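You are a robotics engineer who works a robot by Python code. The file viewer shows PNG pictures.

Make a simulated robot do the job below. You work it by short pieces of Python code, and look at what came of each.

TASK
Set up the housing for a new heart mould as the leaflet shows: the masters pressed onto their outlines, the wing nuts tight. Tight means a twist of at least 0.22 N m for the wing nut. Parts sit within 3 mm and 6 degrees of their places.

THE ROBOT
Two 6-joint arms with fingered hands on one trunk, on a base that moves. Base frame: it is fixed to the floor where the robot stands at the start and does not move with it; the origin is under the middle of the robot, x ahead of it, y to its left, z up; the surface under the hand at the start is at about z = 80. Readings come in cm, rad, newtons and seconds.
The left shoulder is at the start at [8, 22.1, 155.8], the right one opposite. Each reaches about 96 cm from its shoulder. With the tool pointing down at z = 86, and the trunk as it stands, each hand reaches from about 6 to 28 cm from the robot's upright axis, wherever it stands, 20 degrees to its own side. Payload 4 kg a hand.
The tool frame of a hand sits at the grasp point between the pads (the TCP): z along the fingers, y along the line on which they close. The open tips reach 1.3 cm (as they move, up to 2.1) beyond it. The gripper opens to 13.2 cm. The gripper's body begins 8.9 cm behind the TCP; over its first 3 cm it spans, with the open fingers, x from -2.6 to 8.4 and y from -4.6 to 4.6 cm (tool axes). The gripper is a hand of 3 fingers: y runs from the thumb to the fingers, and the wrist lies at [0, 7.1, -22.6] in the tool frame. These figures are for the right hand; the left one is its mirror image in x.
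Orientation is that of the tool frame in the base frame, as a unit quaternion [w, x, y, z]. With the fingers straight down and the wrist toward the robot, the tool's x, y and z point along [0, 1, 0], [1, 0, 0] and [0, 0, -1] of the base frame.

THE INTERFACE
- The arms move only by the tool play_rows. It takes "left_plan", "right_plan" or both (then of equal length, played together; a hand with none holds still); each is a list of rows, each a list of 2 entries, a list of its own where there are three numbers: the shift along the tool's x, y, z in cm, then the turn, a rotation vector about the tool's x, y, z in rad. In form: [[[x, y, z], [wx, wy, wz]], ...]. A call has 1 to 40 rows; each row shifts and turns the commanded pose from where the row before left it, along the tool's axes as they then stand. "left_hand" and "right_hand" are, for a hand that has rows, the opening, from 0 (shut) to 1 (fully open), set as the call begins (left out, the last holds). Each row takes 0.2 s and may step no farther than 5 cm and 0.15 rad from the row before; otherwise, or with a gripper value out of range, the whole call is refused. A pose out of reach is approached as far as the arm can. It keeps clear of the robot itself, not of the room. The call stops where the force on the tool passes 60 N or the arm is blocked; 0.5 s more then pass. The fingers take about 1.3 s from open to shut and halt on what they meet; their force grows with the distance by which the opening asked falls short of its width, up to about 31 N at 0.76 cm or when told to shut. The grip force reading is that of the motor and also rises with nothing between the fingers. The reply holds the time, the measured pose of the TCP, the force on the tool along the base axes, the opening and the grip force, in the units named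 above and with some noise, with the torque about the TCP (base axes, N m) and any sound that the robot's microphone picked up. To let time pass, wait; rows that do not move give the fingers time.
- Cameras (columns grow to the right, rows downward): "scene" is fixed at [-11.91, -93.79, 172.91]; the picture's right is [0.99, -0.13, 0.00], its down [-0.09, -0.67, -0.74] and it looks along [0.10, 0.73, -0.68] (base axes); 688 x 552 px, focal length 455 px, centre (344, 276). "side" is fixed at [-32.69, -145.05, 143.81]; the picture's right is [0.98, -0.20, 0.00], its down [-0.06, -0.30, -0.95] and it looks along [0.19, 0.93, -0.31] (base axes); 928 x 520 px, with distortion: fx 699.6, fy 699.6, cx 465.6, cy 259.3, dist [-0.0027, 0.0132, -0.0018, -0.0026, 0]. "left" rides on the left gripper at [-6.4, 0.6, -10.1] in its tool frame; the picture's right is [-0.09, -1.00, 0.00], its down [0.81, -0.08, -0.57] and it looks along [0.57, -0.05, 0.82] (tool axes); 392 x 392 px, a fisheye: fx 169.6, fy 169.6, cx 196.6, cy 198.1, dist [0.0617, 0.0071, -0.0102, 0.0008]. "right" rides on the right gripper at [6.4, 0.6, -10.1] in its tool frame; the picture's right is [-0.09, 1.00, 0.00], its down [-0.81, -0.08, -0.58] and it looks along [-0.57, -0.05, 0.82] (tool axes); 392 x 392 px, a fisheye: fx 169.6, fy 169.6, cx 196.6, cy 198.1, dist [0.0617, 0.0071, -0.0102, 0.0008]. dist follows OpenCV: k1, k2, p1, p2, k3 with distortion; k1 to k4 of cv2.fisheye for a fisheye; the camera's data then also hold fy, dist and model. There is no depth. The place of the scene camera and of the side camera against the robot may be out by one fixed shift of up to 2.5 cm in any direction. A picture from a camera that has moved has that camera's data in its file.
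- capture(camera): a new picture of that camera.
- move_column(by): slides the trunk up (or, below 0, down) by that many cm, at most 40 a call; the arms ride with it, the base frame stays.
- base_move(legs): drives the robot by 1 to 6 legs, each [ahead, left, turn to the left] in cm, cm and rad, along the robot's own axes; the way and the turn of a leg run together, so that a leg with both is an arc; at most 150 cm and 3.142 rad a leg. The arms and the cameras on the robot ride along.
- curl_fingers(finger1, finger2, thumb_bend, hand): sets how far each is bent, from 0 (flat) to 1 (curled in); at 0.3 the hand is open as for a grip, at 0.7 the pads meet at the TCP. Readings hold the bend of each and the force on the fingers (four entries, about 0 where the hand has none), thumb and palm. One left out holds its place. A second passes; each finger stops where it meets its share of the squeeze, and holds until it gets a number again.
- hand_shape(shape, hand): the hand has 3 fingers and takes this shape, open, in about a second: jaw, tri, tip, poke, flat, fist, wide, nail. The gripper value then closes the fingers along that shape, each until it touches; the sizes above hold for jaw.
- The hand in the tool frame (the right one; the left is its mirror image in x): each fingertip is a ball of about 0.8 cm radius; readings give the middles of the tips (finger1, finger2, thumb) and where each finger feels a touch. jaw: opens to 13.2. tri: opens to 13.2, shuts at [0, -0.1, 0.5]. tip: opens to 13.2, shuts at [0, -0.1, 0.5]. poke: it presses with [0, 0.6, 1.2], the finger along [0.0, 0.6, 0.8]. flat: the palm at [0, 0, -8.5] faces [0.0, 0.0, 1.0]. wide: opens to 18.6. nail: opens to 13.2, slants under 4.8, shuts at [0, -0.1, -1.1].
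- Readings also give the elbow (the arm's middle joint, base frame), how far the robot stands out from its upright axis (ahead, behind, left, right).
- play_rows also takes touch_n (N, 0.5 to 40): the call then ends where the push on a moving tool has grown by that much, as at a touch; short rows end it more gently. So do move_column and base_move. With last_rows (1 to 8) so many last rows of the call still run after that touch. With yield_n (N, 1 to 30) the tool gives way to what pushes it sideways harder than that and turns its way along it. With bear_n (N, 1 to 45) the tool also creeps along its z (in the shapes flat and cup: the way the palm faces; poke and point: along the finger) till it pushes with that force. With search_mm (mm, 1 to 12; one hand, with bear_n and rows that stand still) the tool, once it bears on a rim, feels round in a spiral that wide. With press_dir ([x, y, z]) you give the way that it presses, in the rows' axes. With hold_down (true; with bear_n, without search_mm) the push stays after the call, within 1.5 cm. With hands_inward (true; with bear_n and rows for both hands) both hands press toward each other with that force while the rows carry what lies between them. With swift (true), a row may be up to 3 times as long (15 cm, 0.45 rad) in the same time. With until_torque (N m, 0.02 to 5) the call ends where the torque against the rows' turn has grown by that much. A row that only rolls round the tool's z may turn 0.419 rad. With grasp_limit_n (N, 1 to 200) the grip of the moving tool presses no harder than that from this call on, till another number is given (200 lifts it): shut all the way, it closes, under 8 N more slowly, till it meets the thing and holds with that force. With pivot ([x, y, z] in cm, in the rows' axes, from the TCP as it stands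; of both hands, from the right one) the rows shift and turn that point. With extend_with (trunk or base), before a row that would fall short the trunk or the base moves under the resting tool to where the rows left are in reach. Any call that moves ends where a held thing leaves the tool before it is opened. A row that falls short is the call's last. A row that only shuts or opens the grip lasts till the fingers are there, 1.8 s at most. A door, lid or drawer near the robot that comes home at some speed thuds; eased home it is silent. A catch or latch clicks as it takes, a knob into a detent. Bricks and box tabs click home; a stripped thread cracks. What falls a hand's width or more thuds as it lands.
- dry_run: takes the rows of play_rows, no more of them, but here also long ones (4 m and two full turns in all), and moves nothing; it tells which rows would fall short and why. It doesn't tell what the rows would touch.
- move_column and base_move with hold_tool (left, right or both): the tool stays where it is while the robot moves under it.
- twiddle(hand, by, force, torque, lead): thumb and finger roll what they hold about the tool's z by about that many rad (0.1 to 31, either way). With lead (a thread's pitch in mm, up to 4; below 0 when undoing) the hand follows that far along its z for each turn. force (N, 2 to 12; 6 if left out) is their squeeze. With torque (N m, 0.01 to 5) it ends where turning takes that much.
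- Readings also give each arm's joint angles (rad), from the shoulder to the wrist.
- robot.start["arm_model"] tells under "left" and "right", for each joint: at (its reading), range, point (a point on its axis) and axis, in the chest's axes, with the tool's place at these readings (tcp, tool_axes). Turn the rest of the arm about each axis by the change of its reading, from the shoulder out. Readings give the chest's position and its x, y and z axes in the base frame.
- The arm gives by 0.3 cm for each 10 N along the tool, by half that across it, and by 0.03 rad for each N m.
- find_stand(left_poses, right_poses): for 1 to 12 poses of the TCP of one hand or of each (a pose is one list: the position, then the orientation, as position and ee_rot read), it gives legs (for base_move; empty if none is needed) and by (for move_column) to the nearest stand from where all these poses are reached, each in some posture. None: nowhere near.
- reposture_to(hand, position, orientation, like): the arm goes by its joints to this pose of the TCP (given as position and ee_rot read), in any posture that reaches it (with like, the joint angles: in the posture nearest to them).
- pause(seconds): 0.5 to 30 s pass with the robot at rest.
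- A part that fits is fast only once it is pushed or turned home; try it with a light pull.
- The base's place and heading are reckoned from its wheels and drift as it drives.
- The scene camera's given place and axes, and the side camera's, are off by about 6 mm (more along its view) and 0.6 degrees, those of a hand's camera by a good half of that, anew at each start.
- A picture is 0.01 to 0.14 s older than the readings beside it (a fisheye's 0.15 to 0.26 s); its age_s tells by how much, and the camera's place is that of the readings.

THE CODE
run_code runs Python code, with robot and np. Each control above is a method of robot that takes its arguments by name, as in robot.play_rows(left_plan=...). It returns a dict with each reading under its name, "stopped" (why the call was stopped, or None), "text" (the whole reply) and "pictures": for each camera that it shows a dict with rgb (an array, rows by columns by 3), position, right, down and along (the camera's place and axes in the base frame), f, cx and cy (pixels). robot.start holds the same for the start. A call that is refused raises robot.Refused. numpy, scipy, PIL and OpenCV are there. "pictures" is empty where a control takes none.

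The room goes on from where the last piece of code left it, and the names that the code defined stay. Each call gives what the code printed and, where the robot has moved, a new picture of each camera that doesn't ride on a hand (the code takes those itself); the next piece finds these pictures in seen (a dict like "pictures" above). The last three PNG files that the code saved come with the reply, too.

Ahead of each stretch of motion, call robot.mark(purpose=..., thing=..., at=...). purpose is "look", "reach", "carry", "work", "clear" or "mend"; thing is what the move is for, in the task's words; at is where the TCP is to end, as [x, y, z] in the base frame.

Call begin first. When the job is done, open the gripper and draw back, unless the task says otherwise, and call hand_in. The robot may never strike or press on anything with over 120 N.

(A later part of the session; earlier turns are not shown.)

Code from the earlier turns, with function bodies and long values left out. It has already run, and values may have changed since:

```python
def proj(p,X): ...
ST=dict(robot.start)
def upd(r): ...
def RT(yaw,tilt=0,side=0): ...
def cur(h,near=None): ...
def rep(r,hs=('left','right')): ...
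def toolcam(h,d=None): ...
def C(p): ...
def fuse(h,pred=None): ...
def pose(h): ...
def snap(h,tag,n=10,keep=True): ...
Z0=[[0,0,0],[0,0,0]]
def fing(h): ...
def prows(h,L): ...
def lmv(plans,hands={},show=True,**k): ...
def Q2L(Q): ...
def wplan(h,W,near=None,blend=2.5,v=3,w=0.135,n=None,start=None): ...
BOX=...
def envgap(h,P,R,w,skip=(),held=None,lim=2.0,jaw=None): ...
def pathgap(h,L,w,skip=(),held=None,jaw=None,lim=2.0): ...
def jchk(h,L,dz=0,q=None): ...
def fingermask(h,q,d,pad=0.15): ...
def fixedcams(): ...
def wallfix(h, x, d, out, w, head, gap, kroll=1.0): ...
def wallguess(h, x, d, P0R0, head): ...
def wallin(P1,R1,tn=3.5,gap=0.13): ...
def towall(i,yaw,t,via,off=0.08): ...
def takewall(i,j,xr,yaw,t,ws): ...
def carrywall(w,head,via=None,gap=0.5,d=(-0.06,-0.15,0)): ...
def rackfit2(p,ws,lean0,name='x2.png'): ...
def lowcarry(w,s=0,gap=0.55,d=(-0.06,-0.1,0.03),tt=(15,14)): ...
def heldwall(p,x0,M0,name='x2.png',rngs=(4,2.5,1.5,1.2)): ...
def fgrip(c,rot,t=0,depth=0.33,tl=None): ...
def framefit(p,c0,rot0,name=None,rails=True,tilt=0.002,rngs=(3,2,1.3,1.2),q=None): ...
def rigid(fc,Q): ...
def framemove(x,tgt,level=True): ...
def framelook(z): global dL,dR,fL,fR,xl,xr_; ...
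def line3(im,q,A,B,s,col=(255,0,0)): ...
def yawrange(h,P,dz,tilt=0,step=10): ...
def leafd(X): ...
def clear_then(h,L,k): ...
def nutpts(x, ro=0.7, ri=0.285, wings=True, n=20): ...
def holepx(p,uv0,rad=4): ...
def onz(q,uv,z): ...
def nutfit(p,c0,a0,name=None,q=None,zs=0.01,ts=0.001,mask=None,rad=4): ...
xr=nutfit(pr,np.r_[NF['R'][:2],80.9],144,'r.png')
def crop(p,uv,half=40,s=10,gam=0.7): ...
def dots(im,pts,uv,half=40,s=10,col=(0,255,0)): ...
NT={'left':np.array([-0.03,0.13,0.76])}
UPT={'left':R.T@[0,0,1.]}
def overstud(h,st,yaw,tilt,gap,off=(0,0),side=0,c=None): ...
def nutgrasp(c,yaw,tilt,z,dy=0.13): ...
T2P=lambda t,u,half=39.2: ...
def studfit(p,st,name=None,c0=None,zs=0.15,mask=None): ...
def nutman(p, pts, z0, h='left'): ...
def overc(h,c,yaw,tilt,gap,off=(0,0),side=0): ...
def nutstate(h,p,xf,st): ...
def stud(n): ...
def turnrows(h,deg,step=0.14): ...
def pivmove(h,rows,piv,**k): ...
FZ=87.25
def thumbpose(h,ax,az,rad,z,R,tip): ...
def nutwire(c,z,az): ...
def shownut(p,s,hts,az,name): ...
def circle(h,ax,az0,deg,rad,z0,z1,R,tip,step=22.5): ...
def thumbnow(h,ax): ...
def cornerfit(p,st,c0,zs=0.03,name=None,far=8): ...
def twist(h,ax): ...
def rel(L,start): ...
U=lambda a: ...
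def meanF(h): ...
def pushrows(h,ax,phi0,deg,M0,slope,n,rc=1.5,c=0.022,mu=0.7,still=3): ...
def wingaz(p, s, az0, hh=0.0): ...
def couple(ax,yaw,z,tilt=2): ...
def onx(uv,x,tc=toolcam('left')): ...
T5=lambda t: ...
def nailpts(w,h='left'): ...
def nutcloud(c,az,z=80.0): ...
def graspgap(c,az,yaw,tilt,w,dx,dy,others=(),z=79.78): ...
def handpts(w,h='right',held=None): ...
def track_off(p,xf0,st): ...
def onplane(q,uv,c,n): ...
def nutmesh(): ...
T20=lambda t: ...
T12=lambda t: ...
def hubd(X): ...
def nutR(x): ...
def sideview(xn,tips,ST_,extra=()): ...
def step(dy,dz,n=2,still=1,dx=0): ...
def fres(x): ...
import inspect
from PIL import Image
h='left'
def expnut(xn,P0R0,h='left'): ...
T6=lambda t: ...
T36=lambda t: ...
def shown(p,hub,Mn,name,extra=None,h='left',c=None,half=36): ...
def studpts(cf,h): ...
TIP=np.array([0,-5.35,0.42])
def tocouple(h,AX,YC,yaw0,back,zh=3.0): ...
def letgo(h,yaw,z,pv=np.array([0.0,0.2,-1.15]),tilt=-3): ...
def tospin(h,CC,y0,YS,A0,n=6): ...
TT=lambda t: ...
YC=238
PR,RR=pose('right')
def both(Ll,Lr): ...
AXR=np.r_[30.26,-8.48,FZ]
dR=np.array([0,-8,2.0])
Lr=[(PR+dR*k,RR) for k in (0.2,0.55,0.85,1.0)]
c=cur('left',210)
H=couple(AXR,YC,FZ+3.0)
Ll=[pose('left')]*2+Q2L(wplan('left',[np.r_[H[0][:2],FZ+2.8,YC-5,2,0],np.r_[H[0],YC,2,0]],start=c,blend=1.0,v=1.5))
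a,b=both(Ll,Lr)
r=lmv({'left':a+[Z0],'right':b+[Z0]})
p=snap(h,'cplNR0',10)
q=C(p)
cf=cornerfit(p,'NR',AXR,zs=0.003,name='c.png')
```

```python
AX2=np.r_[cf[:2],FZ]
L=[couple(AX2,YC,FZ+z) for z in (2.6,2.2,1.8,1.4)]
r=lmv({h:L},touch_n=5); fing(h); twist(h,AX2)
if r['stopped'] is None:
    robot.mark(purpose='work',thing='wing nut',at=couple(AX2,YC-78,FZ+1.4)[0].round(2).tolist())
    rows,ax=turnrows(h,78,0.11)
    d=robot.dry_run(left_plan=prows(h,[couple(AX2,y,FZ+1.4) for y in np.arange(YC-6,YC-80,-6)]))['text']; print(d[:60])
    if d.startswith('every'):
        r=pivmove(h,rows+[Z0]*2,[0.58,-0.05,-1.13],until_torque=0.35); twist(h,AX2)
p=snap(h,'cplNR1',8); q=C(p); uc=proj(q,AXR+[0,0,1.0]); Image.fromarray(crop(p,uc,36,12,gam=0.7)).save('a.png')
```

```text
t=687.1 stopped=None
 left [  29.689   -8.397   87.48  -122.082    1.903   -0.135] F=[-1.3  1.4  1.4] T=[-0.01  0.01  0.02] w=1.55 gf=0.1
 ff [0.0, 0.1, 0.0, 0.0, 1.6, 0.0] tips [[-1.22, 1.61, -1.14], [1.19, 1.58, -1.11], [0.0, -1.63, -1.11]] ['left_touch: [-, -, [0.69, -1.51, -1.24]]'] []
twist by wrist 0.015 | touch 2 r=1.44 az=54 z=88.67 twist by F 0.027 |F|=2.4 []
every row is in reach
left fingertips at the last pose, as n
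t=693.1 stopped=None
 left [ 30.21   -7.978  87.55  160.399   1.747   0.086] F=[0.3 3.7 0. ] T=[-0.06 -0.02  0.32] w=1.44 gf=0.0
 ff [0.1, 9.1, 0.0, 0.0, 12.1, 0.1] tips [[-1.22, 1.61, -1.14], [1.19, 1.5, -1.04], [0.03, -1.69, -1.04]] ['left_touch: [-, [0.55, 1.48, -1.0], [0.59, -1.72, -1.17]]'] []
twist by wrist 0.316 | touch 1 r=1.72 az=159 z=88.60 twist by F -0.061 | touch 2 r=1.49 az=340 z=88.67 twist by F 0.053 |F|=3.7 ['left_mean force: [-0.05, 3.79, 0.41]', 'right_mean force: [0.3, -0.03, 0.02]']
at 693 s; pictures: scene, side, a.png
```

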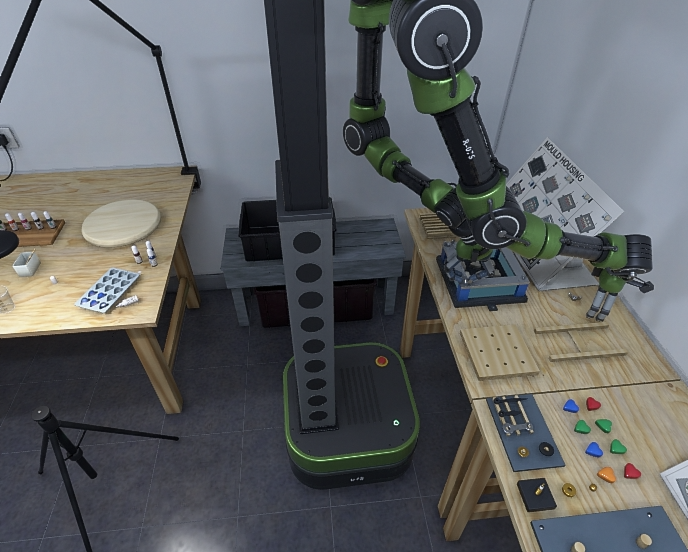

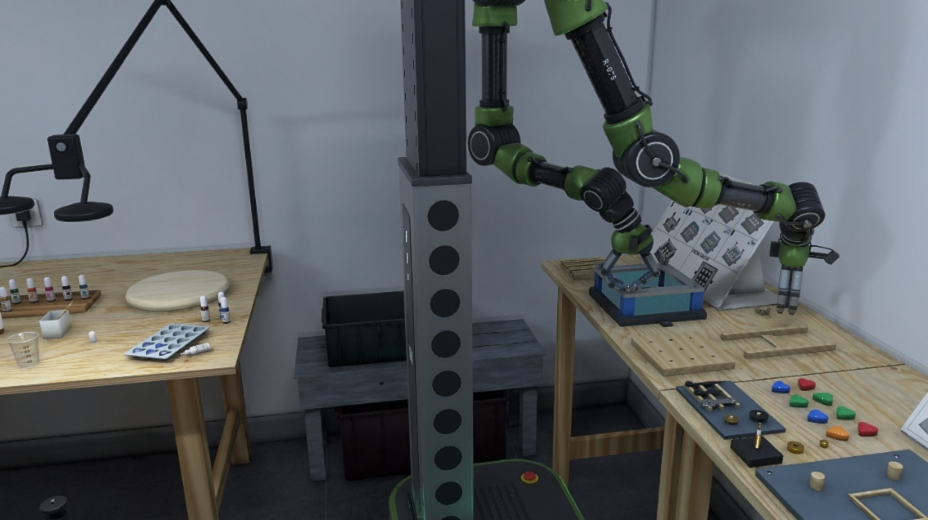

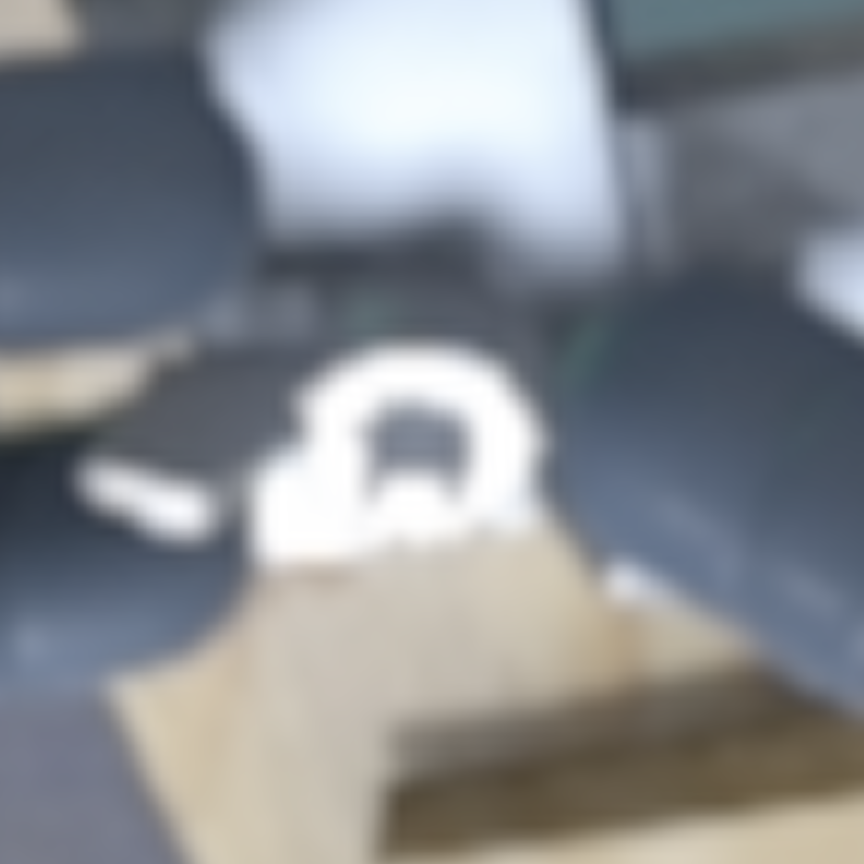

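```python
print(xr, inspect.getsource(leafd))
hR='right'; cR=np.r_[xr[:2],80.88]; AXF=np.r_[stud('FR'),FZ]
for tl in (0.5,2,3.5):
    G_=nutgrasp(cR,-126,tl,79.65,0.25); print(tl,envgap(hR,*G_,1.05,lim=3),envgap(hR,*nutgrasp(cR,-126,tl,80.55,0.25),1.5,lim=3),envgap(hR,*nutgrasp(cR,-126,tl,82.0,0.25),1.5,lim=3),envgap(hR,*nutgrasp(cR,-126,tl,83.0,0.25),1.5,lim=3))
    for dz in (0,-1,-2,-3): print('  dz',dz,end=' '); jchk(hR,[G_],dz)
NT['right']=np.array([0,0.19,-1.08]); UPT['right']=np.array([0,np.sin(np.radians(-6)),-1])
SF=AXF+[0,0,1.57]
for dz in (0,-2,-3):
    print('FR dz',dz); jchk(hR,[overc(hR,SF,y,-7,g) for y,g in[(-120,3),(-108,1),(-108,-1),(-130,-1),(-148,-1)]],dz); jchk(hR,circle(hR,AXF,0,360,1.9,FZ+1.5,FZ+1.4,RT(-110,-3),TIP,step=45),dz); jchk(hR,[couple(AXF,y,FZ+1.4) for y in(-110,-80,-58,-100,-145)],dz)
```

```text
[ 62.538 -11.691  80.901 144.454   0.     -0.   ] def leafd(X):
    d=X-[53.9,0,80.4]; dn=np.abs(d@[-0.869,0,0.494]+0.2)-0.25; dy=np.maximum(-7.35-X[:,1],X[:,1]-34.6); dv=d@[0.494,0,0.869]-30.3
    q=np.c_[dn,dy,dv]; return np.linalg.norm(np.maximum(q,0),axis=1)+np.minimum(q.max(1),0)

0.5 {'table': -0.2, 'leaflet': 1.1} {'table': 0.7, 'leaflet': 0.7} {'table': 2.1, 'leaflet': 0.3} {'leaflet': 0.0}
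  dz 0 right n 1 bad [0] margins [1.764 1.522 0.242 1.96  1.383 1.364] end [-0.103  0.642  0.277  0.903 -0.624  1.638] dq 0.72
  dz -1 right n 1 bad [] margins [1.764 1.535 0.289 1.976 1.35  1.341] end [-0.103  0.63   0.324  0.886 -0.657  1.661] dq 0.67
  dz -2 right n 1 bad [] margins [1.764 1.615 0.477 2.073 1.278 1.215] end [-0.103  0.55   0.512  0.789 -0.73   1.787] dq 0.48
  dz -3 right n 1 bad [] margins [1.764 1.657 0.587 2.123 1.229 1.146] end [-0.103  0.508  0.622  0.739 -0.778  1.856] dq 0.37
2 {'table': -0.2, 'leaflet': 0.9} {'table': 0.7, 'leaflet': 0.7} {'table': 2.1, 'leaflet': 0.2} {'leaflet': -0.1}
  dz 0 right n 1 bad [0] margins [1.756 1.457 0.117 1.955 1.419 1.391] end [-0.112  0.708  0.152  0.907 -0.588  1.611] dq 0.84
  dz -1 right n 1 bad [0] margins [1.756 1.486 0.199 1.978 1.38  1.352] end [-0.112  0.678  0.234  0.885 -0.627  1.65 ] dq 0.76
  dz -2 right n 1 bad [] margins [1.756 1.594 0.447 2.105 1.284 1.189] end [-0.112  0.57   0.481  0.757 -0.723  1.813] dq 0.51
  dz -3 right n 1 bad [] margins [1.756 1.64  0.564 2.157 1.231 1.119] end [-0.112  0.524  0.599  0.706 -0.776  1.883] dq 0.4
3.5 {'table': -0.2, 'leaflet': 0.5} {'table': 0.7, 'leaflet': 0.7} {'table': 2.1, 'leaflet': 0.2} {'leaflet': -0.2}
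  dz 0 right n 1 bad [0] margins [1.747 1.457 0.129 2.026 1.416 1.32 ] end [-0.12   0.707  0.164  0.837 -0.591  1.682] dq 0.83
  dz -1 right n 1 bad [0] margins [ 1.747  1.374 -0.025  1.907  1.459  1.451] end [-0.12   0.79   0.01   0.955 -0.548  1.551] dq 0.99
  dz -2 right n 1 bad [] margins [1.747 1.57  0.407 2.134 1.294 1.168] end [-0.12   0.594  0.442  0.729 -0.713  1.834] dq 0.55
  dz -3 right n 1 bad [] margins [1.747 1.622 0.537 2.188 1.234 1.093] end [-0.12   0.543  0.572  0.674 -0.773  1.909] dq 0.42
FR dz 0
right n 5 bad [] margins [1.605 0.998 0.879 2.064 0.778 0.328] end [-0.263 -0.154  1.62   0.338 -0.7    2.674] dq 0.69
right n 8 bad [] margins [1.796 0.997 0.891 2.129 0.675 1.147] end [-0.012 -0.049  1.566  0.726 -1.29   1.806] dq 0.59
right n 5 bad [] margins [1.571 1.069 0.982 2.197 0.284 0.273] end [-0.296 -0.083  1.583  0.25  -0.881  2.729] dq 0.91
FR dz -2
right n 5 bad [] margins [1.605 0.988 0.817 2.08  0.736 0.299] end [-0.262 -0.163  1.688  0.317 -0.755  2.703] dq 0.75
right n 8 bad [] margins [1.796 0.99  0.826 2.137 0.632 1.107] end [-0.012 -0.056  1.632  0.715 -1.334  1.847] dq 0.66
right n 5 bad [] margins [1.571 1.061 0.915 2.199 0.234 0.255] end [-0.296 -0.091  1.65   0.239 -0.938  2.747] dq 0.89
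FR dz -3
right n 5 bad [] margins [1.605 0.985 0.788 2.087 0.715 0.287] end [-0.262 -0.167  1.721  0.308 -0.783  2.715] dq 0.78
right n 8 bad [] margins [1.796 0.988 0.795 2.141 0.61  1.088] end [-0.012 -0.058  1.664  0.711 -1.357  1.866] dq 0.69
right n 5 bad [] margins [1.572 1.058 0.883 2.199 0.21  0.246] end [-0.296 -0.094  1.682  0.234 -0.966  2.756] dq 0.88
at 693 s; pictures: none, as the robot has not moved
```

```python
YR=xr[3]+90-360; print(YR)
def offg(c,yaw,tilt,z,o,dy=0.22): P,R=nutgrasp(c,yaw,tilt,z,dy); return P+o*np.r_[np.cos(np.radians(yaw)),np.sin(np.radians(yaw)),0],R
def nutclr(P,R,w,c,az): H=nailpts(w); X=H[:,:3]@R.T+P; N=nutcloud(c,az); return round(float((np.linalg.norm(X[:,None]-N[None],axis=2)-H[:,3:4]).min()),2)
for z,os in[(83.5,(2,3,4)),(82.4,(1,1.5,2,2.5)),(81.7,(0.3,0.6,1)),(81.2,(0.1,0.3,0.5)),(80.55,(0,0.15))]:
    for o in os: g=offg(cR,YR,2,z,o); print(z,o,envgap(hR,*g,1.5,lim=4).get('leaflet'),nutclr(*g,1.5,cR,xr[3]))
print(proj(toolcam('left'),np.array([0,0.2,-1.0])),proj(toolcam('right'),np.array([0,0.2,-1.0])))
print(BOX['rails'],BOX['tray'])
# left retreat
h='left'; y0=cur(h,160)[3]
B=couple(AX2,y0+7,FZ+1.45); B1=couple(AX2,y0+9,FZ+3.0); B2=couple(AX2,y0+9,FZ+5)
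W=[np.r_[B2[0],y0+9,2,0],np.r_[30,2,99,y0+12,1,0],np.r_[29,22,101,y0+15,0,0]]
LL=[B,B1]+Q2L(wplan(h,W,start=np.r_[B1[0],y0+9,2,0],blend=3.0,v=3.8)); print(len(LL),pathgap(h,LL[2:],1.5)); jchk(h,LL); jchk(h,LL[-1:],-3)
print(robot.dry_run(left_plan=prows(h,LL))['text'][:100])
```

```text
-125.54649223803216
83.5 2 1.1 2.18
83.5 3 1.9 2.35
83.5 4 2.8 2.79
82.4 1 0.6 1.26
82.4 1.5 0.9 1.15
82.4 2 1.2 1.15
82.4 2.5 1.6 1.21
81.7 0.3 0.4 1.07
81.7 0.6 0.5 0.92
81.7 1 0.7 0.7
81.2 0.1 0.5 0.64
81.2 0.3 0.5 0.82
81.2 0.5 0.6 0.74
80.55 0 0.7 0.41
80.55 0.15 0.7 0.46
[189.267 200.654] [199.13  193.295]
(array([ 56. , -26.7]), 10, 5, 80, 81.4) (array([ 33.76, -27.29]), 7.5, 7.5, 80, 81.62)
13 {}
left n 13 bad [11, 12] margins [ 0.808  0.483  0.182  2.321  0.724 -0.274] end [ 0.036 -0.669  2.383  0.088 -1.025 -3.276] dq 0.23
left n 1 bad [0] margins [ 1.832  0.491  0.098  2.779  0.89  -0.265] end [ 0.036 -0.661  2.468  0.083 -1.117 -3.267] dq 1.08
left hand would fall short: row 12, 13 (row 12: joint 6 at its end (1 is at the shoulder); short by
at 693 s; pictures: scene, side
```

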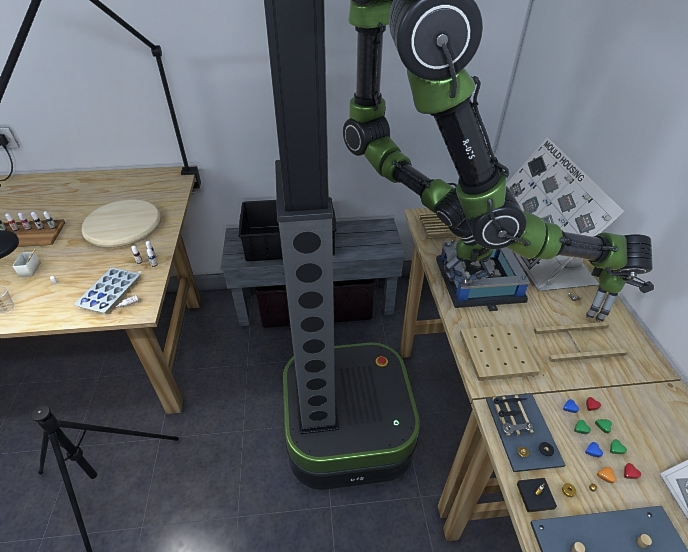

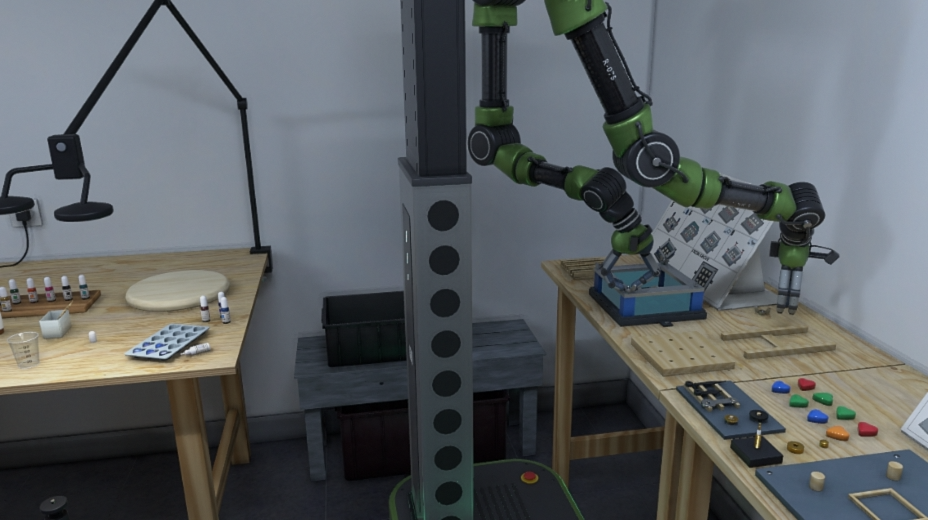

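```python
W=[np.r_[B2[0],y0+9,2,0],np.r_[31,2,98,y0+24,1,0],np.r_[31,20,100,y0+45,0,0]]
LL=[B,B1]+Q2L(wplan(h,W,start=np.r_[B1[0],y0+9,2,0],blend=3.0,v=3.8)); print(len(LL),pathgap(h,LL[2:],1.5)); jchk(h,LL); jchk(h,LL[-1:],-3)
g=offg(cR,YR,2,86.5,4.0); cRr=cur(hR,-126)
LR=Q2L(wplan(hR,[np.r_[g[0],YR,2,0]],start=cRr,n=len(LL)-2))
print(len(LR),pathgap(hR,LR,1.5,lim=3),pathgap(hR,LR[:5],13.2,lim=3),pathgap(hR,[(g[0]-[0,0,k],g[1]) for k in(0,1,2,3)],1.5,lim=3))
a,b=both(LL,[pose(hR)]*2+LR); print(robot.dry_run(left_plan=a,right_plan=b)['text'][:100])
print(envgap(h,LL[-1][0]-[0,0,3],LL[-1][1],13.2,lim=8))
```

```text
12 {}
left n 12 bad [] margins [0.808 0.588 0.26  2.307 0.627 0.641] end [-0.295 -0.564  2.306 -0.476 -1.229 -2.361] dq 0.14
left n 1 bad [] margins [1.573 0.599 0.178 2.4   0.696 0.597] end [-0.295 -0.553  2.388 -0.462 -1.312 -2.405] dq 0.75
10 {'leaflet': 2.5} {} {'leaflet': 2.5}
every row is in reach
left fingertips at the last pose, as now bent (base frame): [[29.5, 20.4, 101.
{}
at 693 s; pictures: scene, side
```

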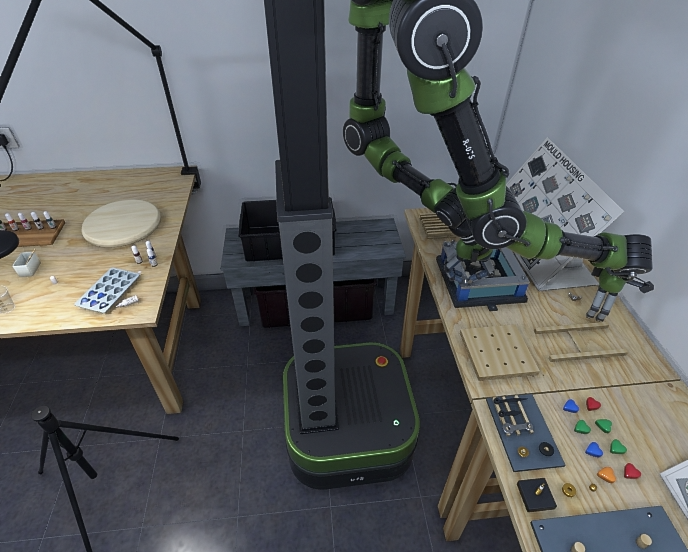

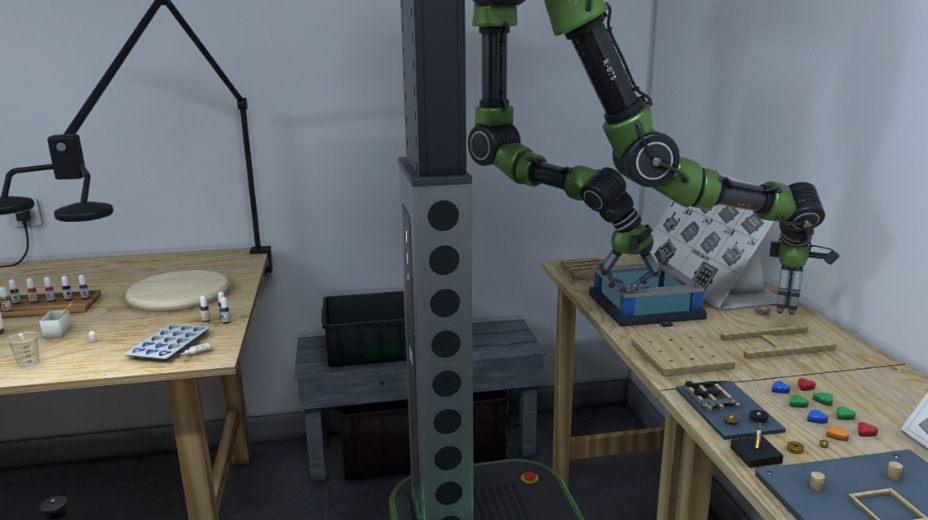

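```python
robot.mark(purpose='clear',thing='wing nut',at=B2[0].round(2).tolist())
r=lmv({h:[B,B1,B2]}); fing(h)
robot.mark(purpose='reach',thing='wing nut',at=nutgrasp(cR,YR,2,79.7,0.25)[0].round(2).tolist())
r=upd(robot.hand_shape(shape='nail',hand='right')); fuse(hR); SHAPE={}
LL=Q2L(wplan(h,W[1:],near=170,blend=3.0,v=3.6)); 
LR=Q2L(wplan(hR,[np.r_[g[0],YR,2,0]],n=len(LL)))
a,b=both(LL,LR); d=robot.dry_run(left_plan=a,right_plan=b)['text']; print(len(a),d[:60])
if d.startswith('every'):
    r=lmv({'left':a,'right':b},{'left':1.0,'right':1.5/13.2})
    r=upd(robot.move_column(by=-3)); fuse('left'); fuse('right'); rep(r); fing(hR)
    p=snap(hR,'hovR',10)
    Image.fromarray(crop(p,[196,196],196,2,gam=0.7)).save('b.png')
    xr2=nutfit(p,cR,xr[3],'a.png')
```

```text
t=694.3 stopped=None
 left [ 30.392  -8.153  91.153 168.823   1.934   0.105] F=[-0.1 -0.5  0. ] T=[-0.02  0.03  0.  ] w=1.56 gf=0.1
 ff [0.1, 0.0, 0.1, 0.0, 0.1, 0.0] tips [[-1.22, 1.61, -1.14], [1.25, 1.55, -1.12], [0.0, -1.7, -1.23]] [] []
10 every row is in reach
left fingertips at the last pose, as n
t=698.3 stopped=None
 left [  31.124   20.08   100.052 -154.565   -0.016   -0.094] F=[-0.5  0.8  0.3] T=[ 0.01 -0.01  0.04] w=13.21 gf=0.1
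 right [  60.321  -14.776   86.499 -125.635    1.985    0.139] F=[-0.1  0.4 -0.4] T=[0.   0.01 0.  ] w=1.43 gf=0.0
t=699.5 stopped=None
 left [  31.204   20.214   97.105 -154.552   -0.042   -0.219] F=[ 0.6 -0.5  0. ] T=[ 0.01  0.03 -0.02] w=13.21 gf=0.0
 right [  60.294  -14.845   83.579 -125.693    1.979    0.274] F=[ 0.   0.3 -0.9] T=[-0.02 -0.04  0.  ] w=1.43 gf=0.0
 ff [0.0, 0.0, 0.0, 0.0, 0.1, 0.1] tips [[1.27, 1.48, -1.0], [-1.2, 1.62, -1.03], [-0.05, -1.65, -1.27]] [] []
hole [ 62.477 -11.633  80.88 ] fit [ 62.484 -11.618  80.881 144.136   0.      0.   ]
at 699 s; pictures: scene, side, b.png, a.png
```

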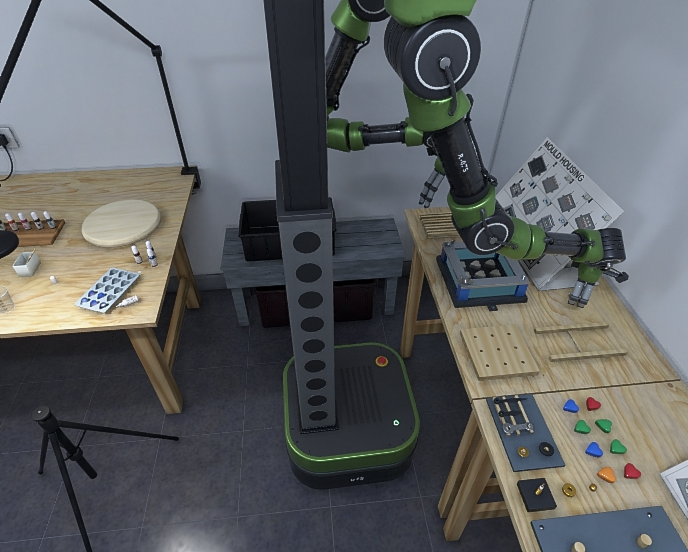

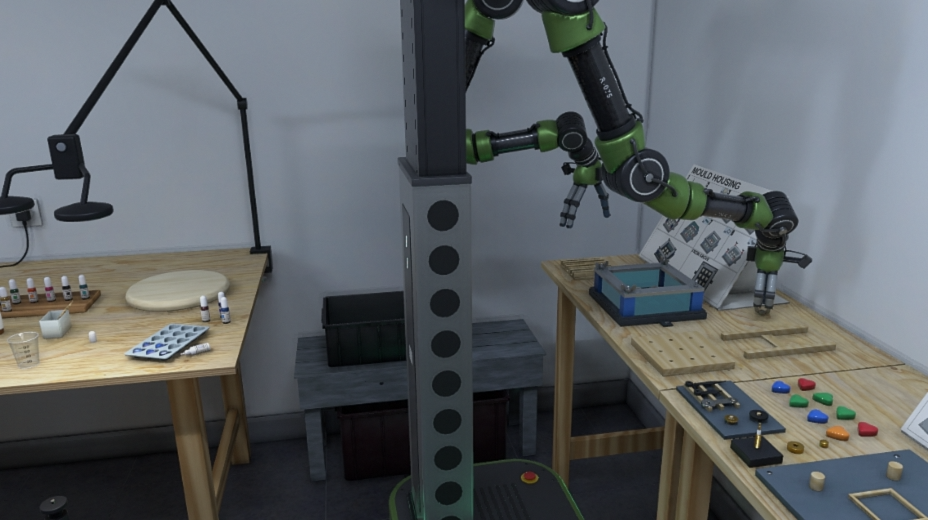

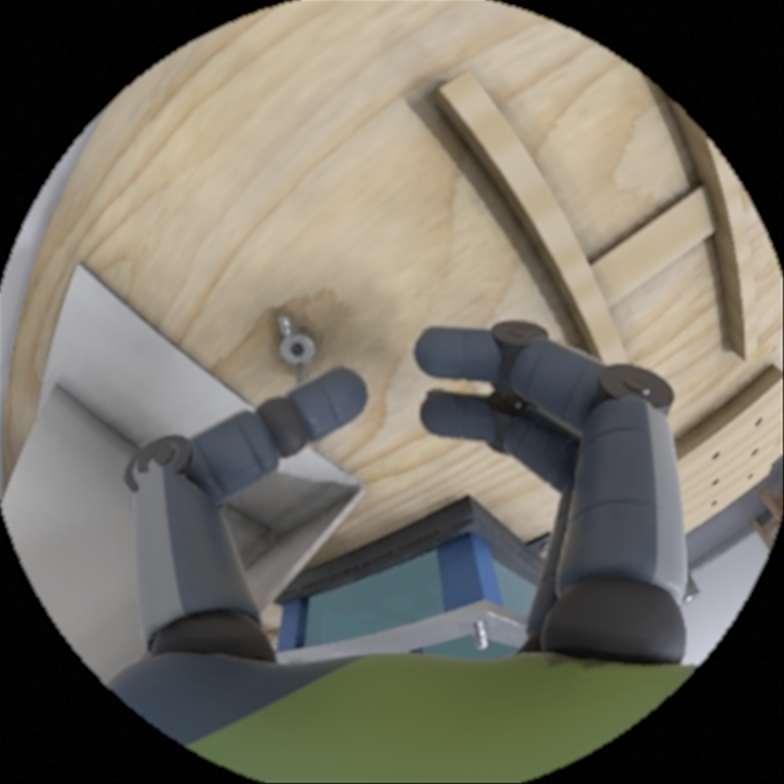

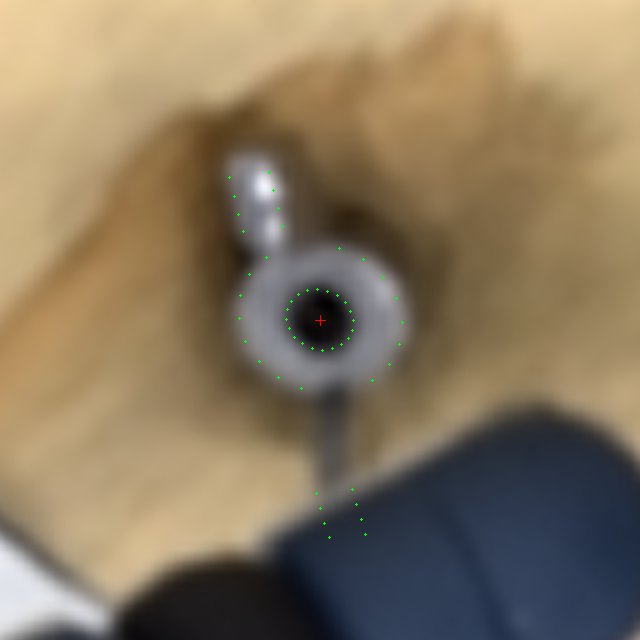

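```python
h='right'; cR=xr2[:3].copy(); YR=xr2[3]+90-360
L=[offg(cR,YR,2,z,o) for z,o in[(82.9,2.8),(82.3,1.6),(81.7,0.65),(81.15,0.25),(80.55,0.03)]]
print(pathgap(h,L,1.5,lim=3)); d=robot.dry_run(right_plan=prows(h,L))['text']; print(d[:40])
if d.startswith('every'):
    r=lmv({h:prows(h,L)+[Z0]},touch_n=3); fing(h)
    p=snap(h,'atR',10); P,R=pose(h); uR=np.array([199.1,193.3])
    xr3=nutfit(p,cR,xr2[3],'a.png'); print('nut in tool',R.T@(xr3[:3]-P))
    xr4=nutfit(p,cR,xr2[3],None,zs=0.3); print('nut in tool (free z)',R.T@(xr4[:3]-P))
    Image.fromarray(crop(p,[196,196],196,2,gam=0.7)).save('b.png')
```

```text
{'leaflet': 0.5, 'table': 0.7}
every row is in reach
right fingertips a
t=702.0 stopped=None
 right [  62.564  -11.494   80.542 -125.754    2.212   -0.213] F=[ 0.9 -0.2 -0.1] T=[0.   0.01 0.02] w=1.43 gf=0.0
 ff [0.0, 0.0, 0.0, 0.0, 0.0, 0.0] tips [[1.27, 1.48, -1.0], [-1.2, 1.62, -1.03], [-0.05, -1.65, -1.27]] [] []
hole [ 62.764 -11.663  80.881] fit [ 62.735 -11.573  80.883 142.97    0.      0.   ]
nut in tool [ 0.183 -0.023 -0.343]
hole [ 62.764 -11.663  80.881] fit [ 62.846 -11.664  81.126 143.039   0.     -0.   ]
nut in tool (free z) [ 0.325 -0.004 -0.585]
at 702 s; pictures: scene, side, a.png, b.png
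```

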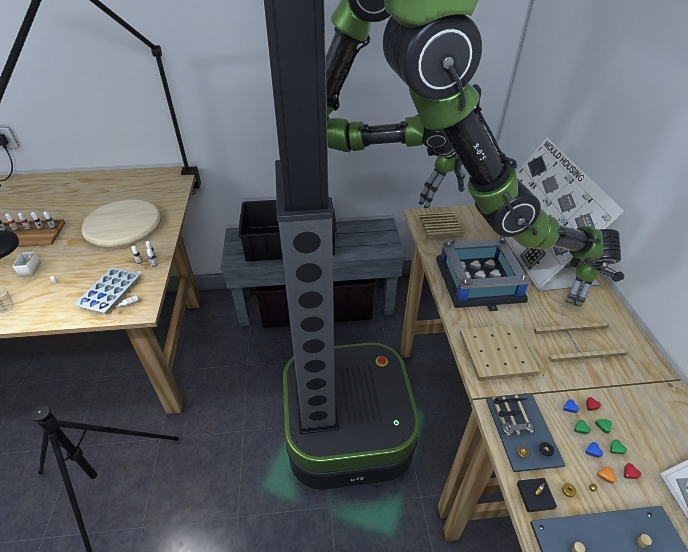

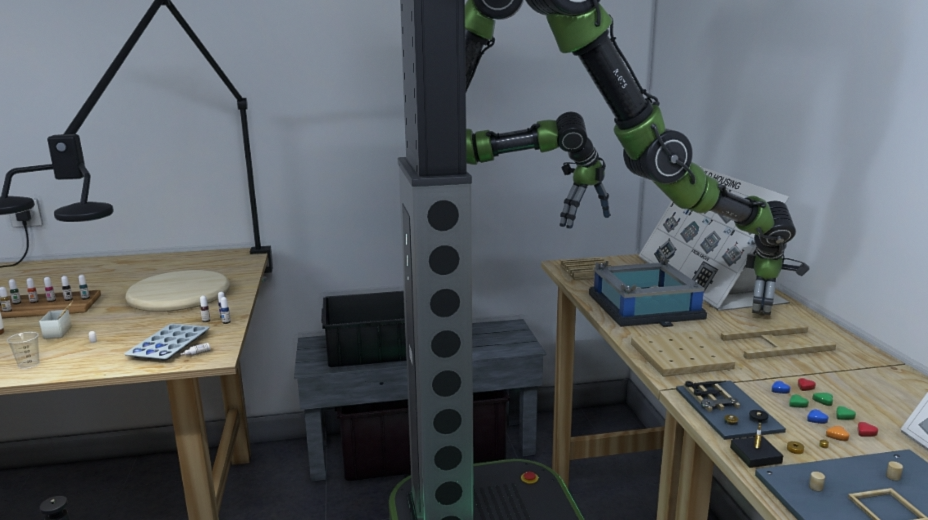

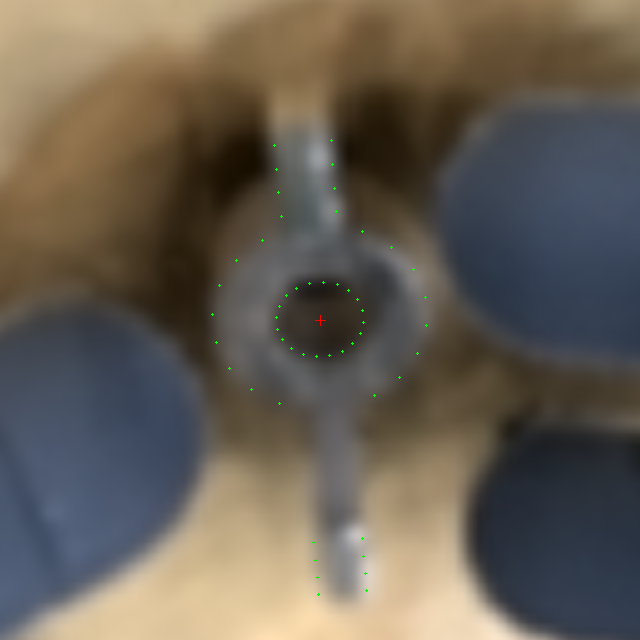

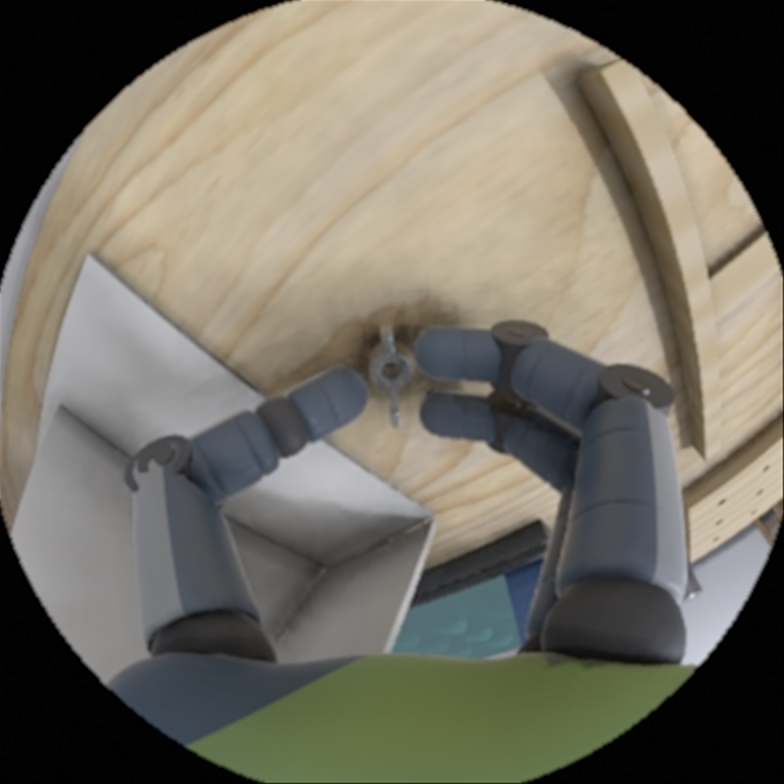

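```python
P,R=pose(h); DN=R.T@[0,0,-1.]; YH=R.T@np.r_[(R[:,1][:2]/np.linalg.norm(R[:,1][:2])),0]
rows=[[(YH*(-0.24)+[0.22,0,0]+DN*0.05).tolist(),[0,0,np.radians(1.0)]],[(DN*0.2).tolist(),[0,0,0]]]+[Z0]*4
r=lmv({h:rows},{h:1.05/13.2},bear_n=6,press_dir=DN.tolist()); fing(h); print(meanF(h))
p=snap(h,'standR',10); P,R=pose(h)
xr3=nutfit(p,xr3[:3],143,'a.png'); print('nut in tool',R.T@(xr3[:3]-P)); print('ball z',(np.array(ST['right_fingertips'])@R.T+P)[:,2])
Image.fromarray(crop(p,uR,36,12,gam=0.8)).save('b.png')
```

```text
t=703.8 stopped=None
 right [  62.979  -11.432   79.829 -126.633    1.964   -0.202] F=[-2.2  0.1  7.2] T=[ 0.06 -0.07  0.  ] w=1.05 gf=0.1
 ff [0.0, 0.0, 0.1, 0.0, 7.5, 0.0] tips [[1.17, 1.29, -1.13], [-1.13, 1.21, -1.14], [0.0, -1.33, -1.28]] ['right_touch: [-, -, [0.12, -1.08, -0.28]]'] []
[-0.91  0.51  6.32]
hole [ 62.8   -11.679  80.883] fit [ 62.736 -11.598  80.886 143.858  -0.      0.   ]
nut in tool [-0.1    0.315 -1.046]
ball z [80.998 81.014 81.063]
at 704 s; pictures: scene, side, a.png, b.png
```

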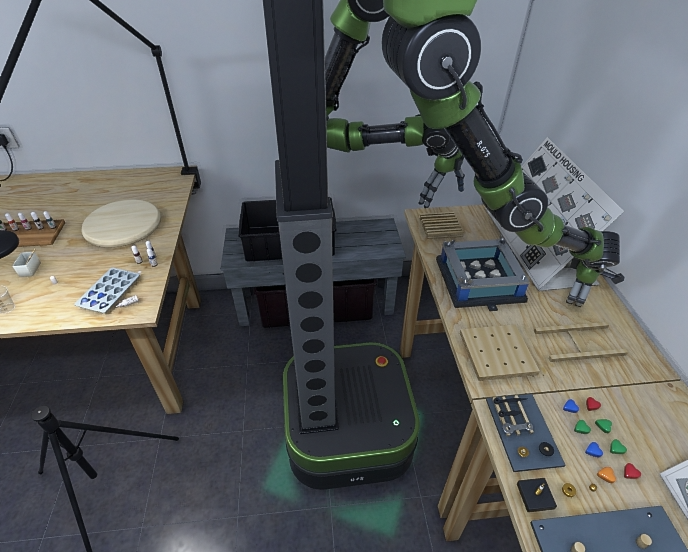

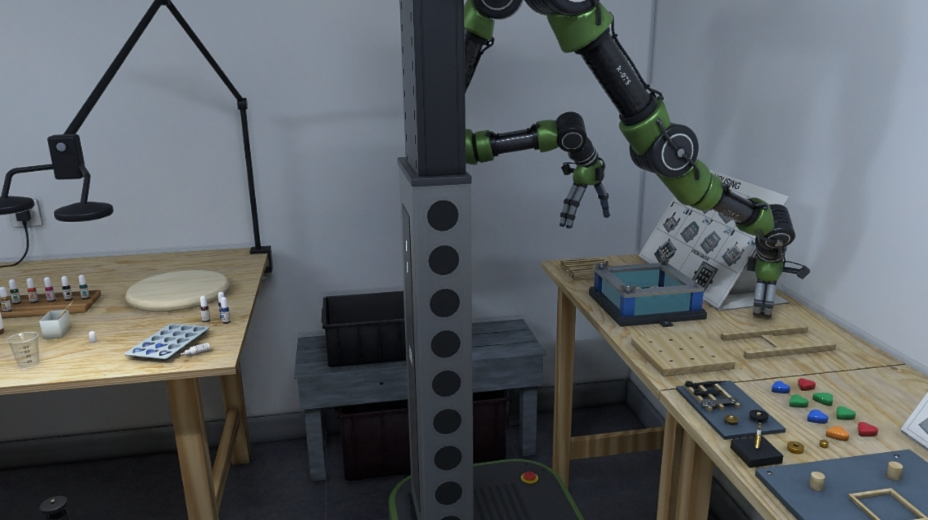

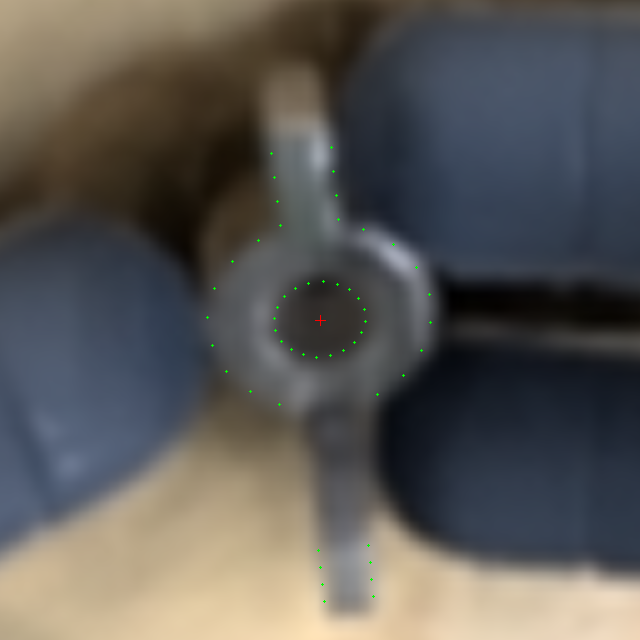

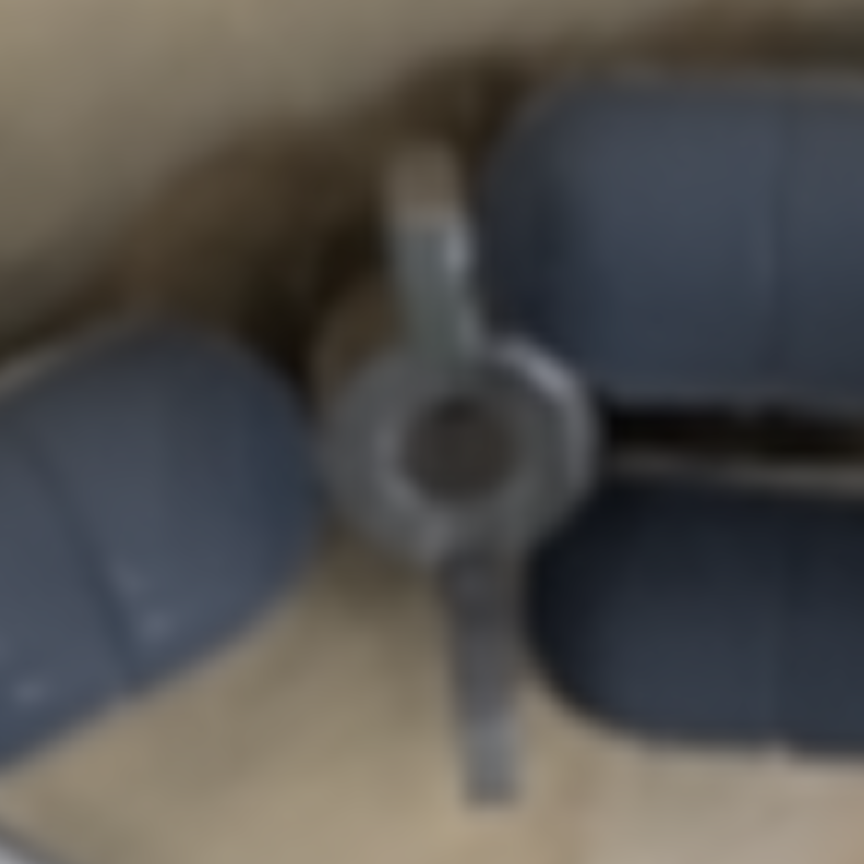

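```python
P,R=pose(h); DN=R.T@[0,0,-1.]
r=pivmove(h,[[[0,0,0],[np.radians(2.5),0,0]],Z0],[0,-1.1,-0.3],bear_n=7,press_dir=DN.tolist())
P,R=pose(h); print('ball z',(np.array(ST['right_fingertips'])@R.T+P)[:,2])
DN=R.T@[0,0,-1.]
r=lmv({h:[Z0]*3},{h:0},bear_n=7,press_dir=DN.tolist(),grasp_limit_n=7); fing(h)
P,R=pose(h); print('ball z',(np.array(ST['right_fingertips'])@R.T+P)[:,2])
p=snap(h,'gripR',10)
Image.fromarray(crop(p,uR,36,12,gam=0.7)).save('b.png')
```

```text
t=704.5 stopped=None
 right [  62.993  -11.478   79.896 -126.598   -0.473    0.118] F=[-2.3 -0.3  7.8] T=[ 0.09 -0.07  0.01] w=1.04 gf=0.1
 ff [0.0, 0.0, 0.0, 0.0, 7.4, 0.0] tips [[1.17, 1.29, -1.13], [-1.13, 1.21, -1.14], [0.03, -1.31, -1.2]] ['right_touch: [-, -, [-0.07, -1.2, -0.19]]'] []
ball z [81.018 81.024 81.107]
t=705.7 stopped=None
 right [  63.14   -11.37    79.759 -126.649   -0.433    0.078] F=[2.1 1.5 5. ] T=[ 0.03 -0.01 -0.03] w=0.65 gf=6.6
 ff [2.9, 3.0, 0.0, 0.0, 9.6, 0.1] tips [[1.19, 1.06, -1.09], [-1.2, 0.96, -1.0], [0.05, -1.13, -1.31]] ['right_touch: [[1.1, 0.39, -1.14], [-1.14, 0.51, -1.11], [-0.09, -0.67, -0.82]]'] []
ball z [80.843 80.75  81.078]
at 706 s; pictures: scene, side, b.png
```

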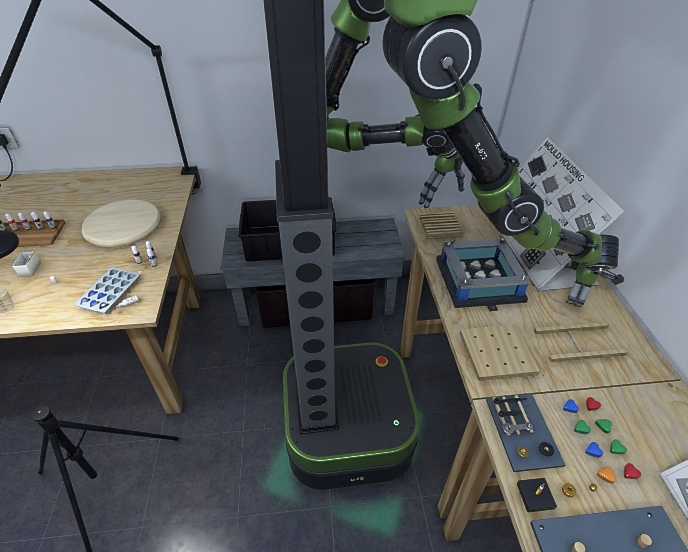

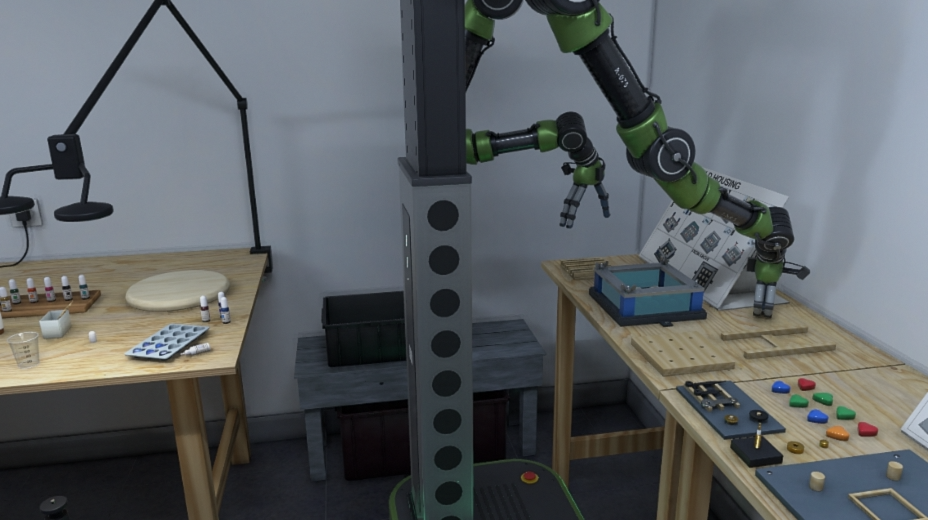

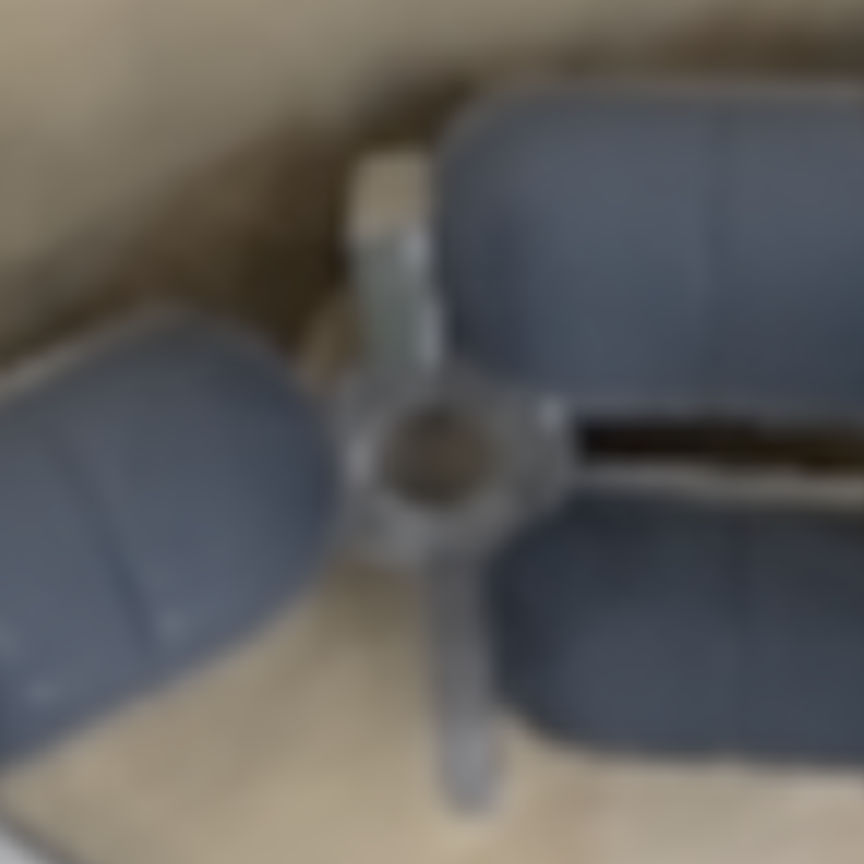

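```python
TR=lambda t:uR+np.array(t,float)/12-36
pts=np.array([TR((438,457)),TR((395,297)),TR((470,768))])
hub,upv,Mn=nutman(p,pts,-1.17,h='right'); shown(p,hub,Mn,'b.png',h='right',c=uR)
NT['right']=np.array([hub[0],0.185,-1.08]); rl=np.radians(-6); UPT['right']=np.array([0,np.sin(rl),-np.cos(rl)])
YF=-108; SF=np.r_[46.62,-9.05,FZ+1.57]; P,R=pose(h); c=cur(h,-126); e=np.r_[np.cos(np.radians(-130)),np.sin(np.radians(-130)),0]
Hh=overc(h,SF,YF,-6,0.7)
L0=[(P+[0,0,0.65]+0.1*e,R),(P+[0,0,1.8]+0.9*e,R)]
W=[np.r_[P[:2]+5.5*e[:2],87.5,-122,-2,0],np.r_[53,-14,91.2,-115,-4,0],np.r_[Hh[0][0]+1.2,Hh[0][1]-0.9,91.0,YF-1,-6,0],np.r_[Hh[0],YF,-6,0]]
L=L0+Q2L(wplan(h,W,start=np.r_[L0[-1][0],c[3:]],blend=3,v=4.0))
for l in L: print(l[0].round(2),envgap(h,*l,0.65,lim=2.5))
print(robot.dry_run(right_plan=prows(h,L+[overc(h,SF,YF,-8,-1),overc(h,SF,-148,-8,-1)]))['text'][:100])
```

```text
hub [-0.039  0.224 -1.186] rot deg [-1.625 -0.252 -2.474] res [ 0.   0.2  0.   0.  -0.  -0.2 -0.2 -0.1]
[ 63.08 -11.45  80.41] {'table': 0.5, 'leaflet': 1.0}
[ 62.56 -12.06  81.56] {'table': 1.7, 'leaflet': 0.9}
[ 61.89 -12.87  82.92] {'leaflet': 1.3}
[ 60.67 -14.32  85.37] {}
[ 58.61 -15.19  87.9 ] {'leaflet': 2.0}
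[ 55.72 -14.65  89.68] {}
[ 52.76 -13.53  90.93] {}
[ 50.03 -11.46  91.08] {}
[47.72 -9.52 90.55] {'rodFR': 1.7}
[46.75 -8.78 89.35] {'fR': 2.2, 'fF': 2.2, 'rodFR': 0.9}
every row is in reach
right fingertips at the last pose, as now bent (base frame): [[46.3, -10.6, 88
at 706 s; pictures: scene, side, b.png
```

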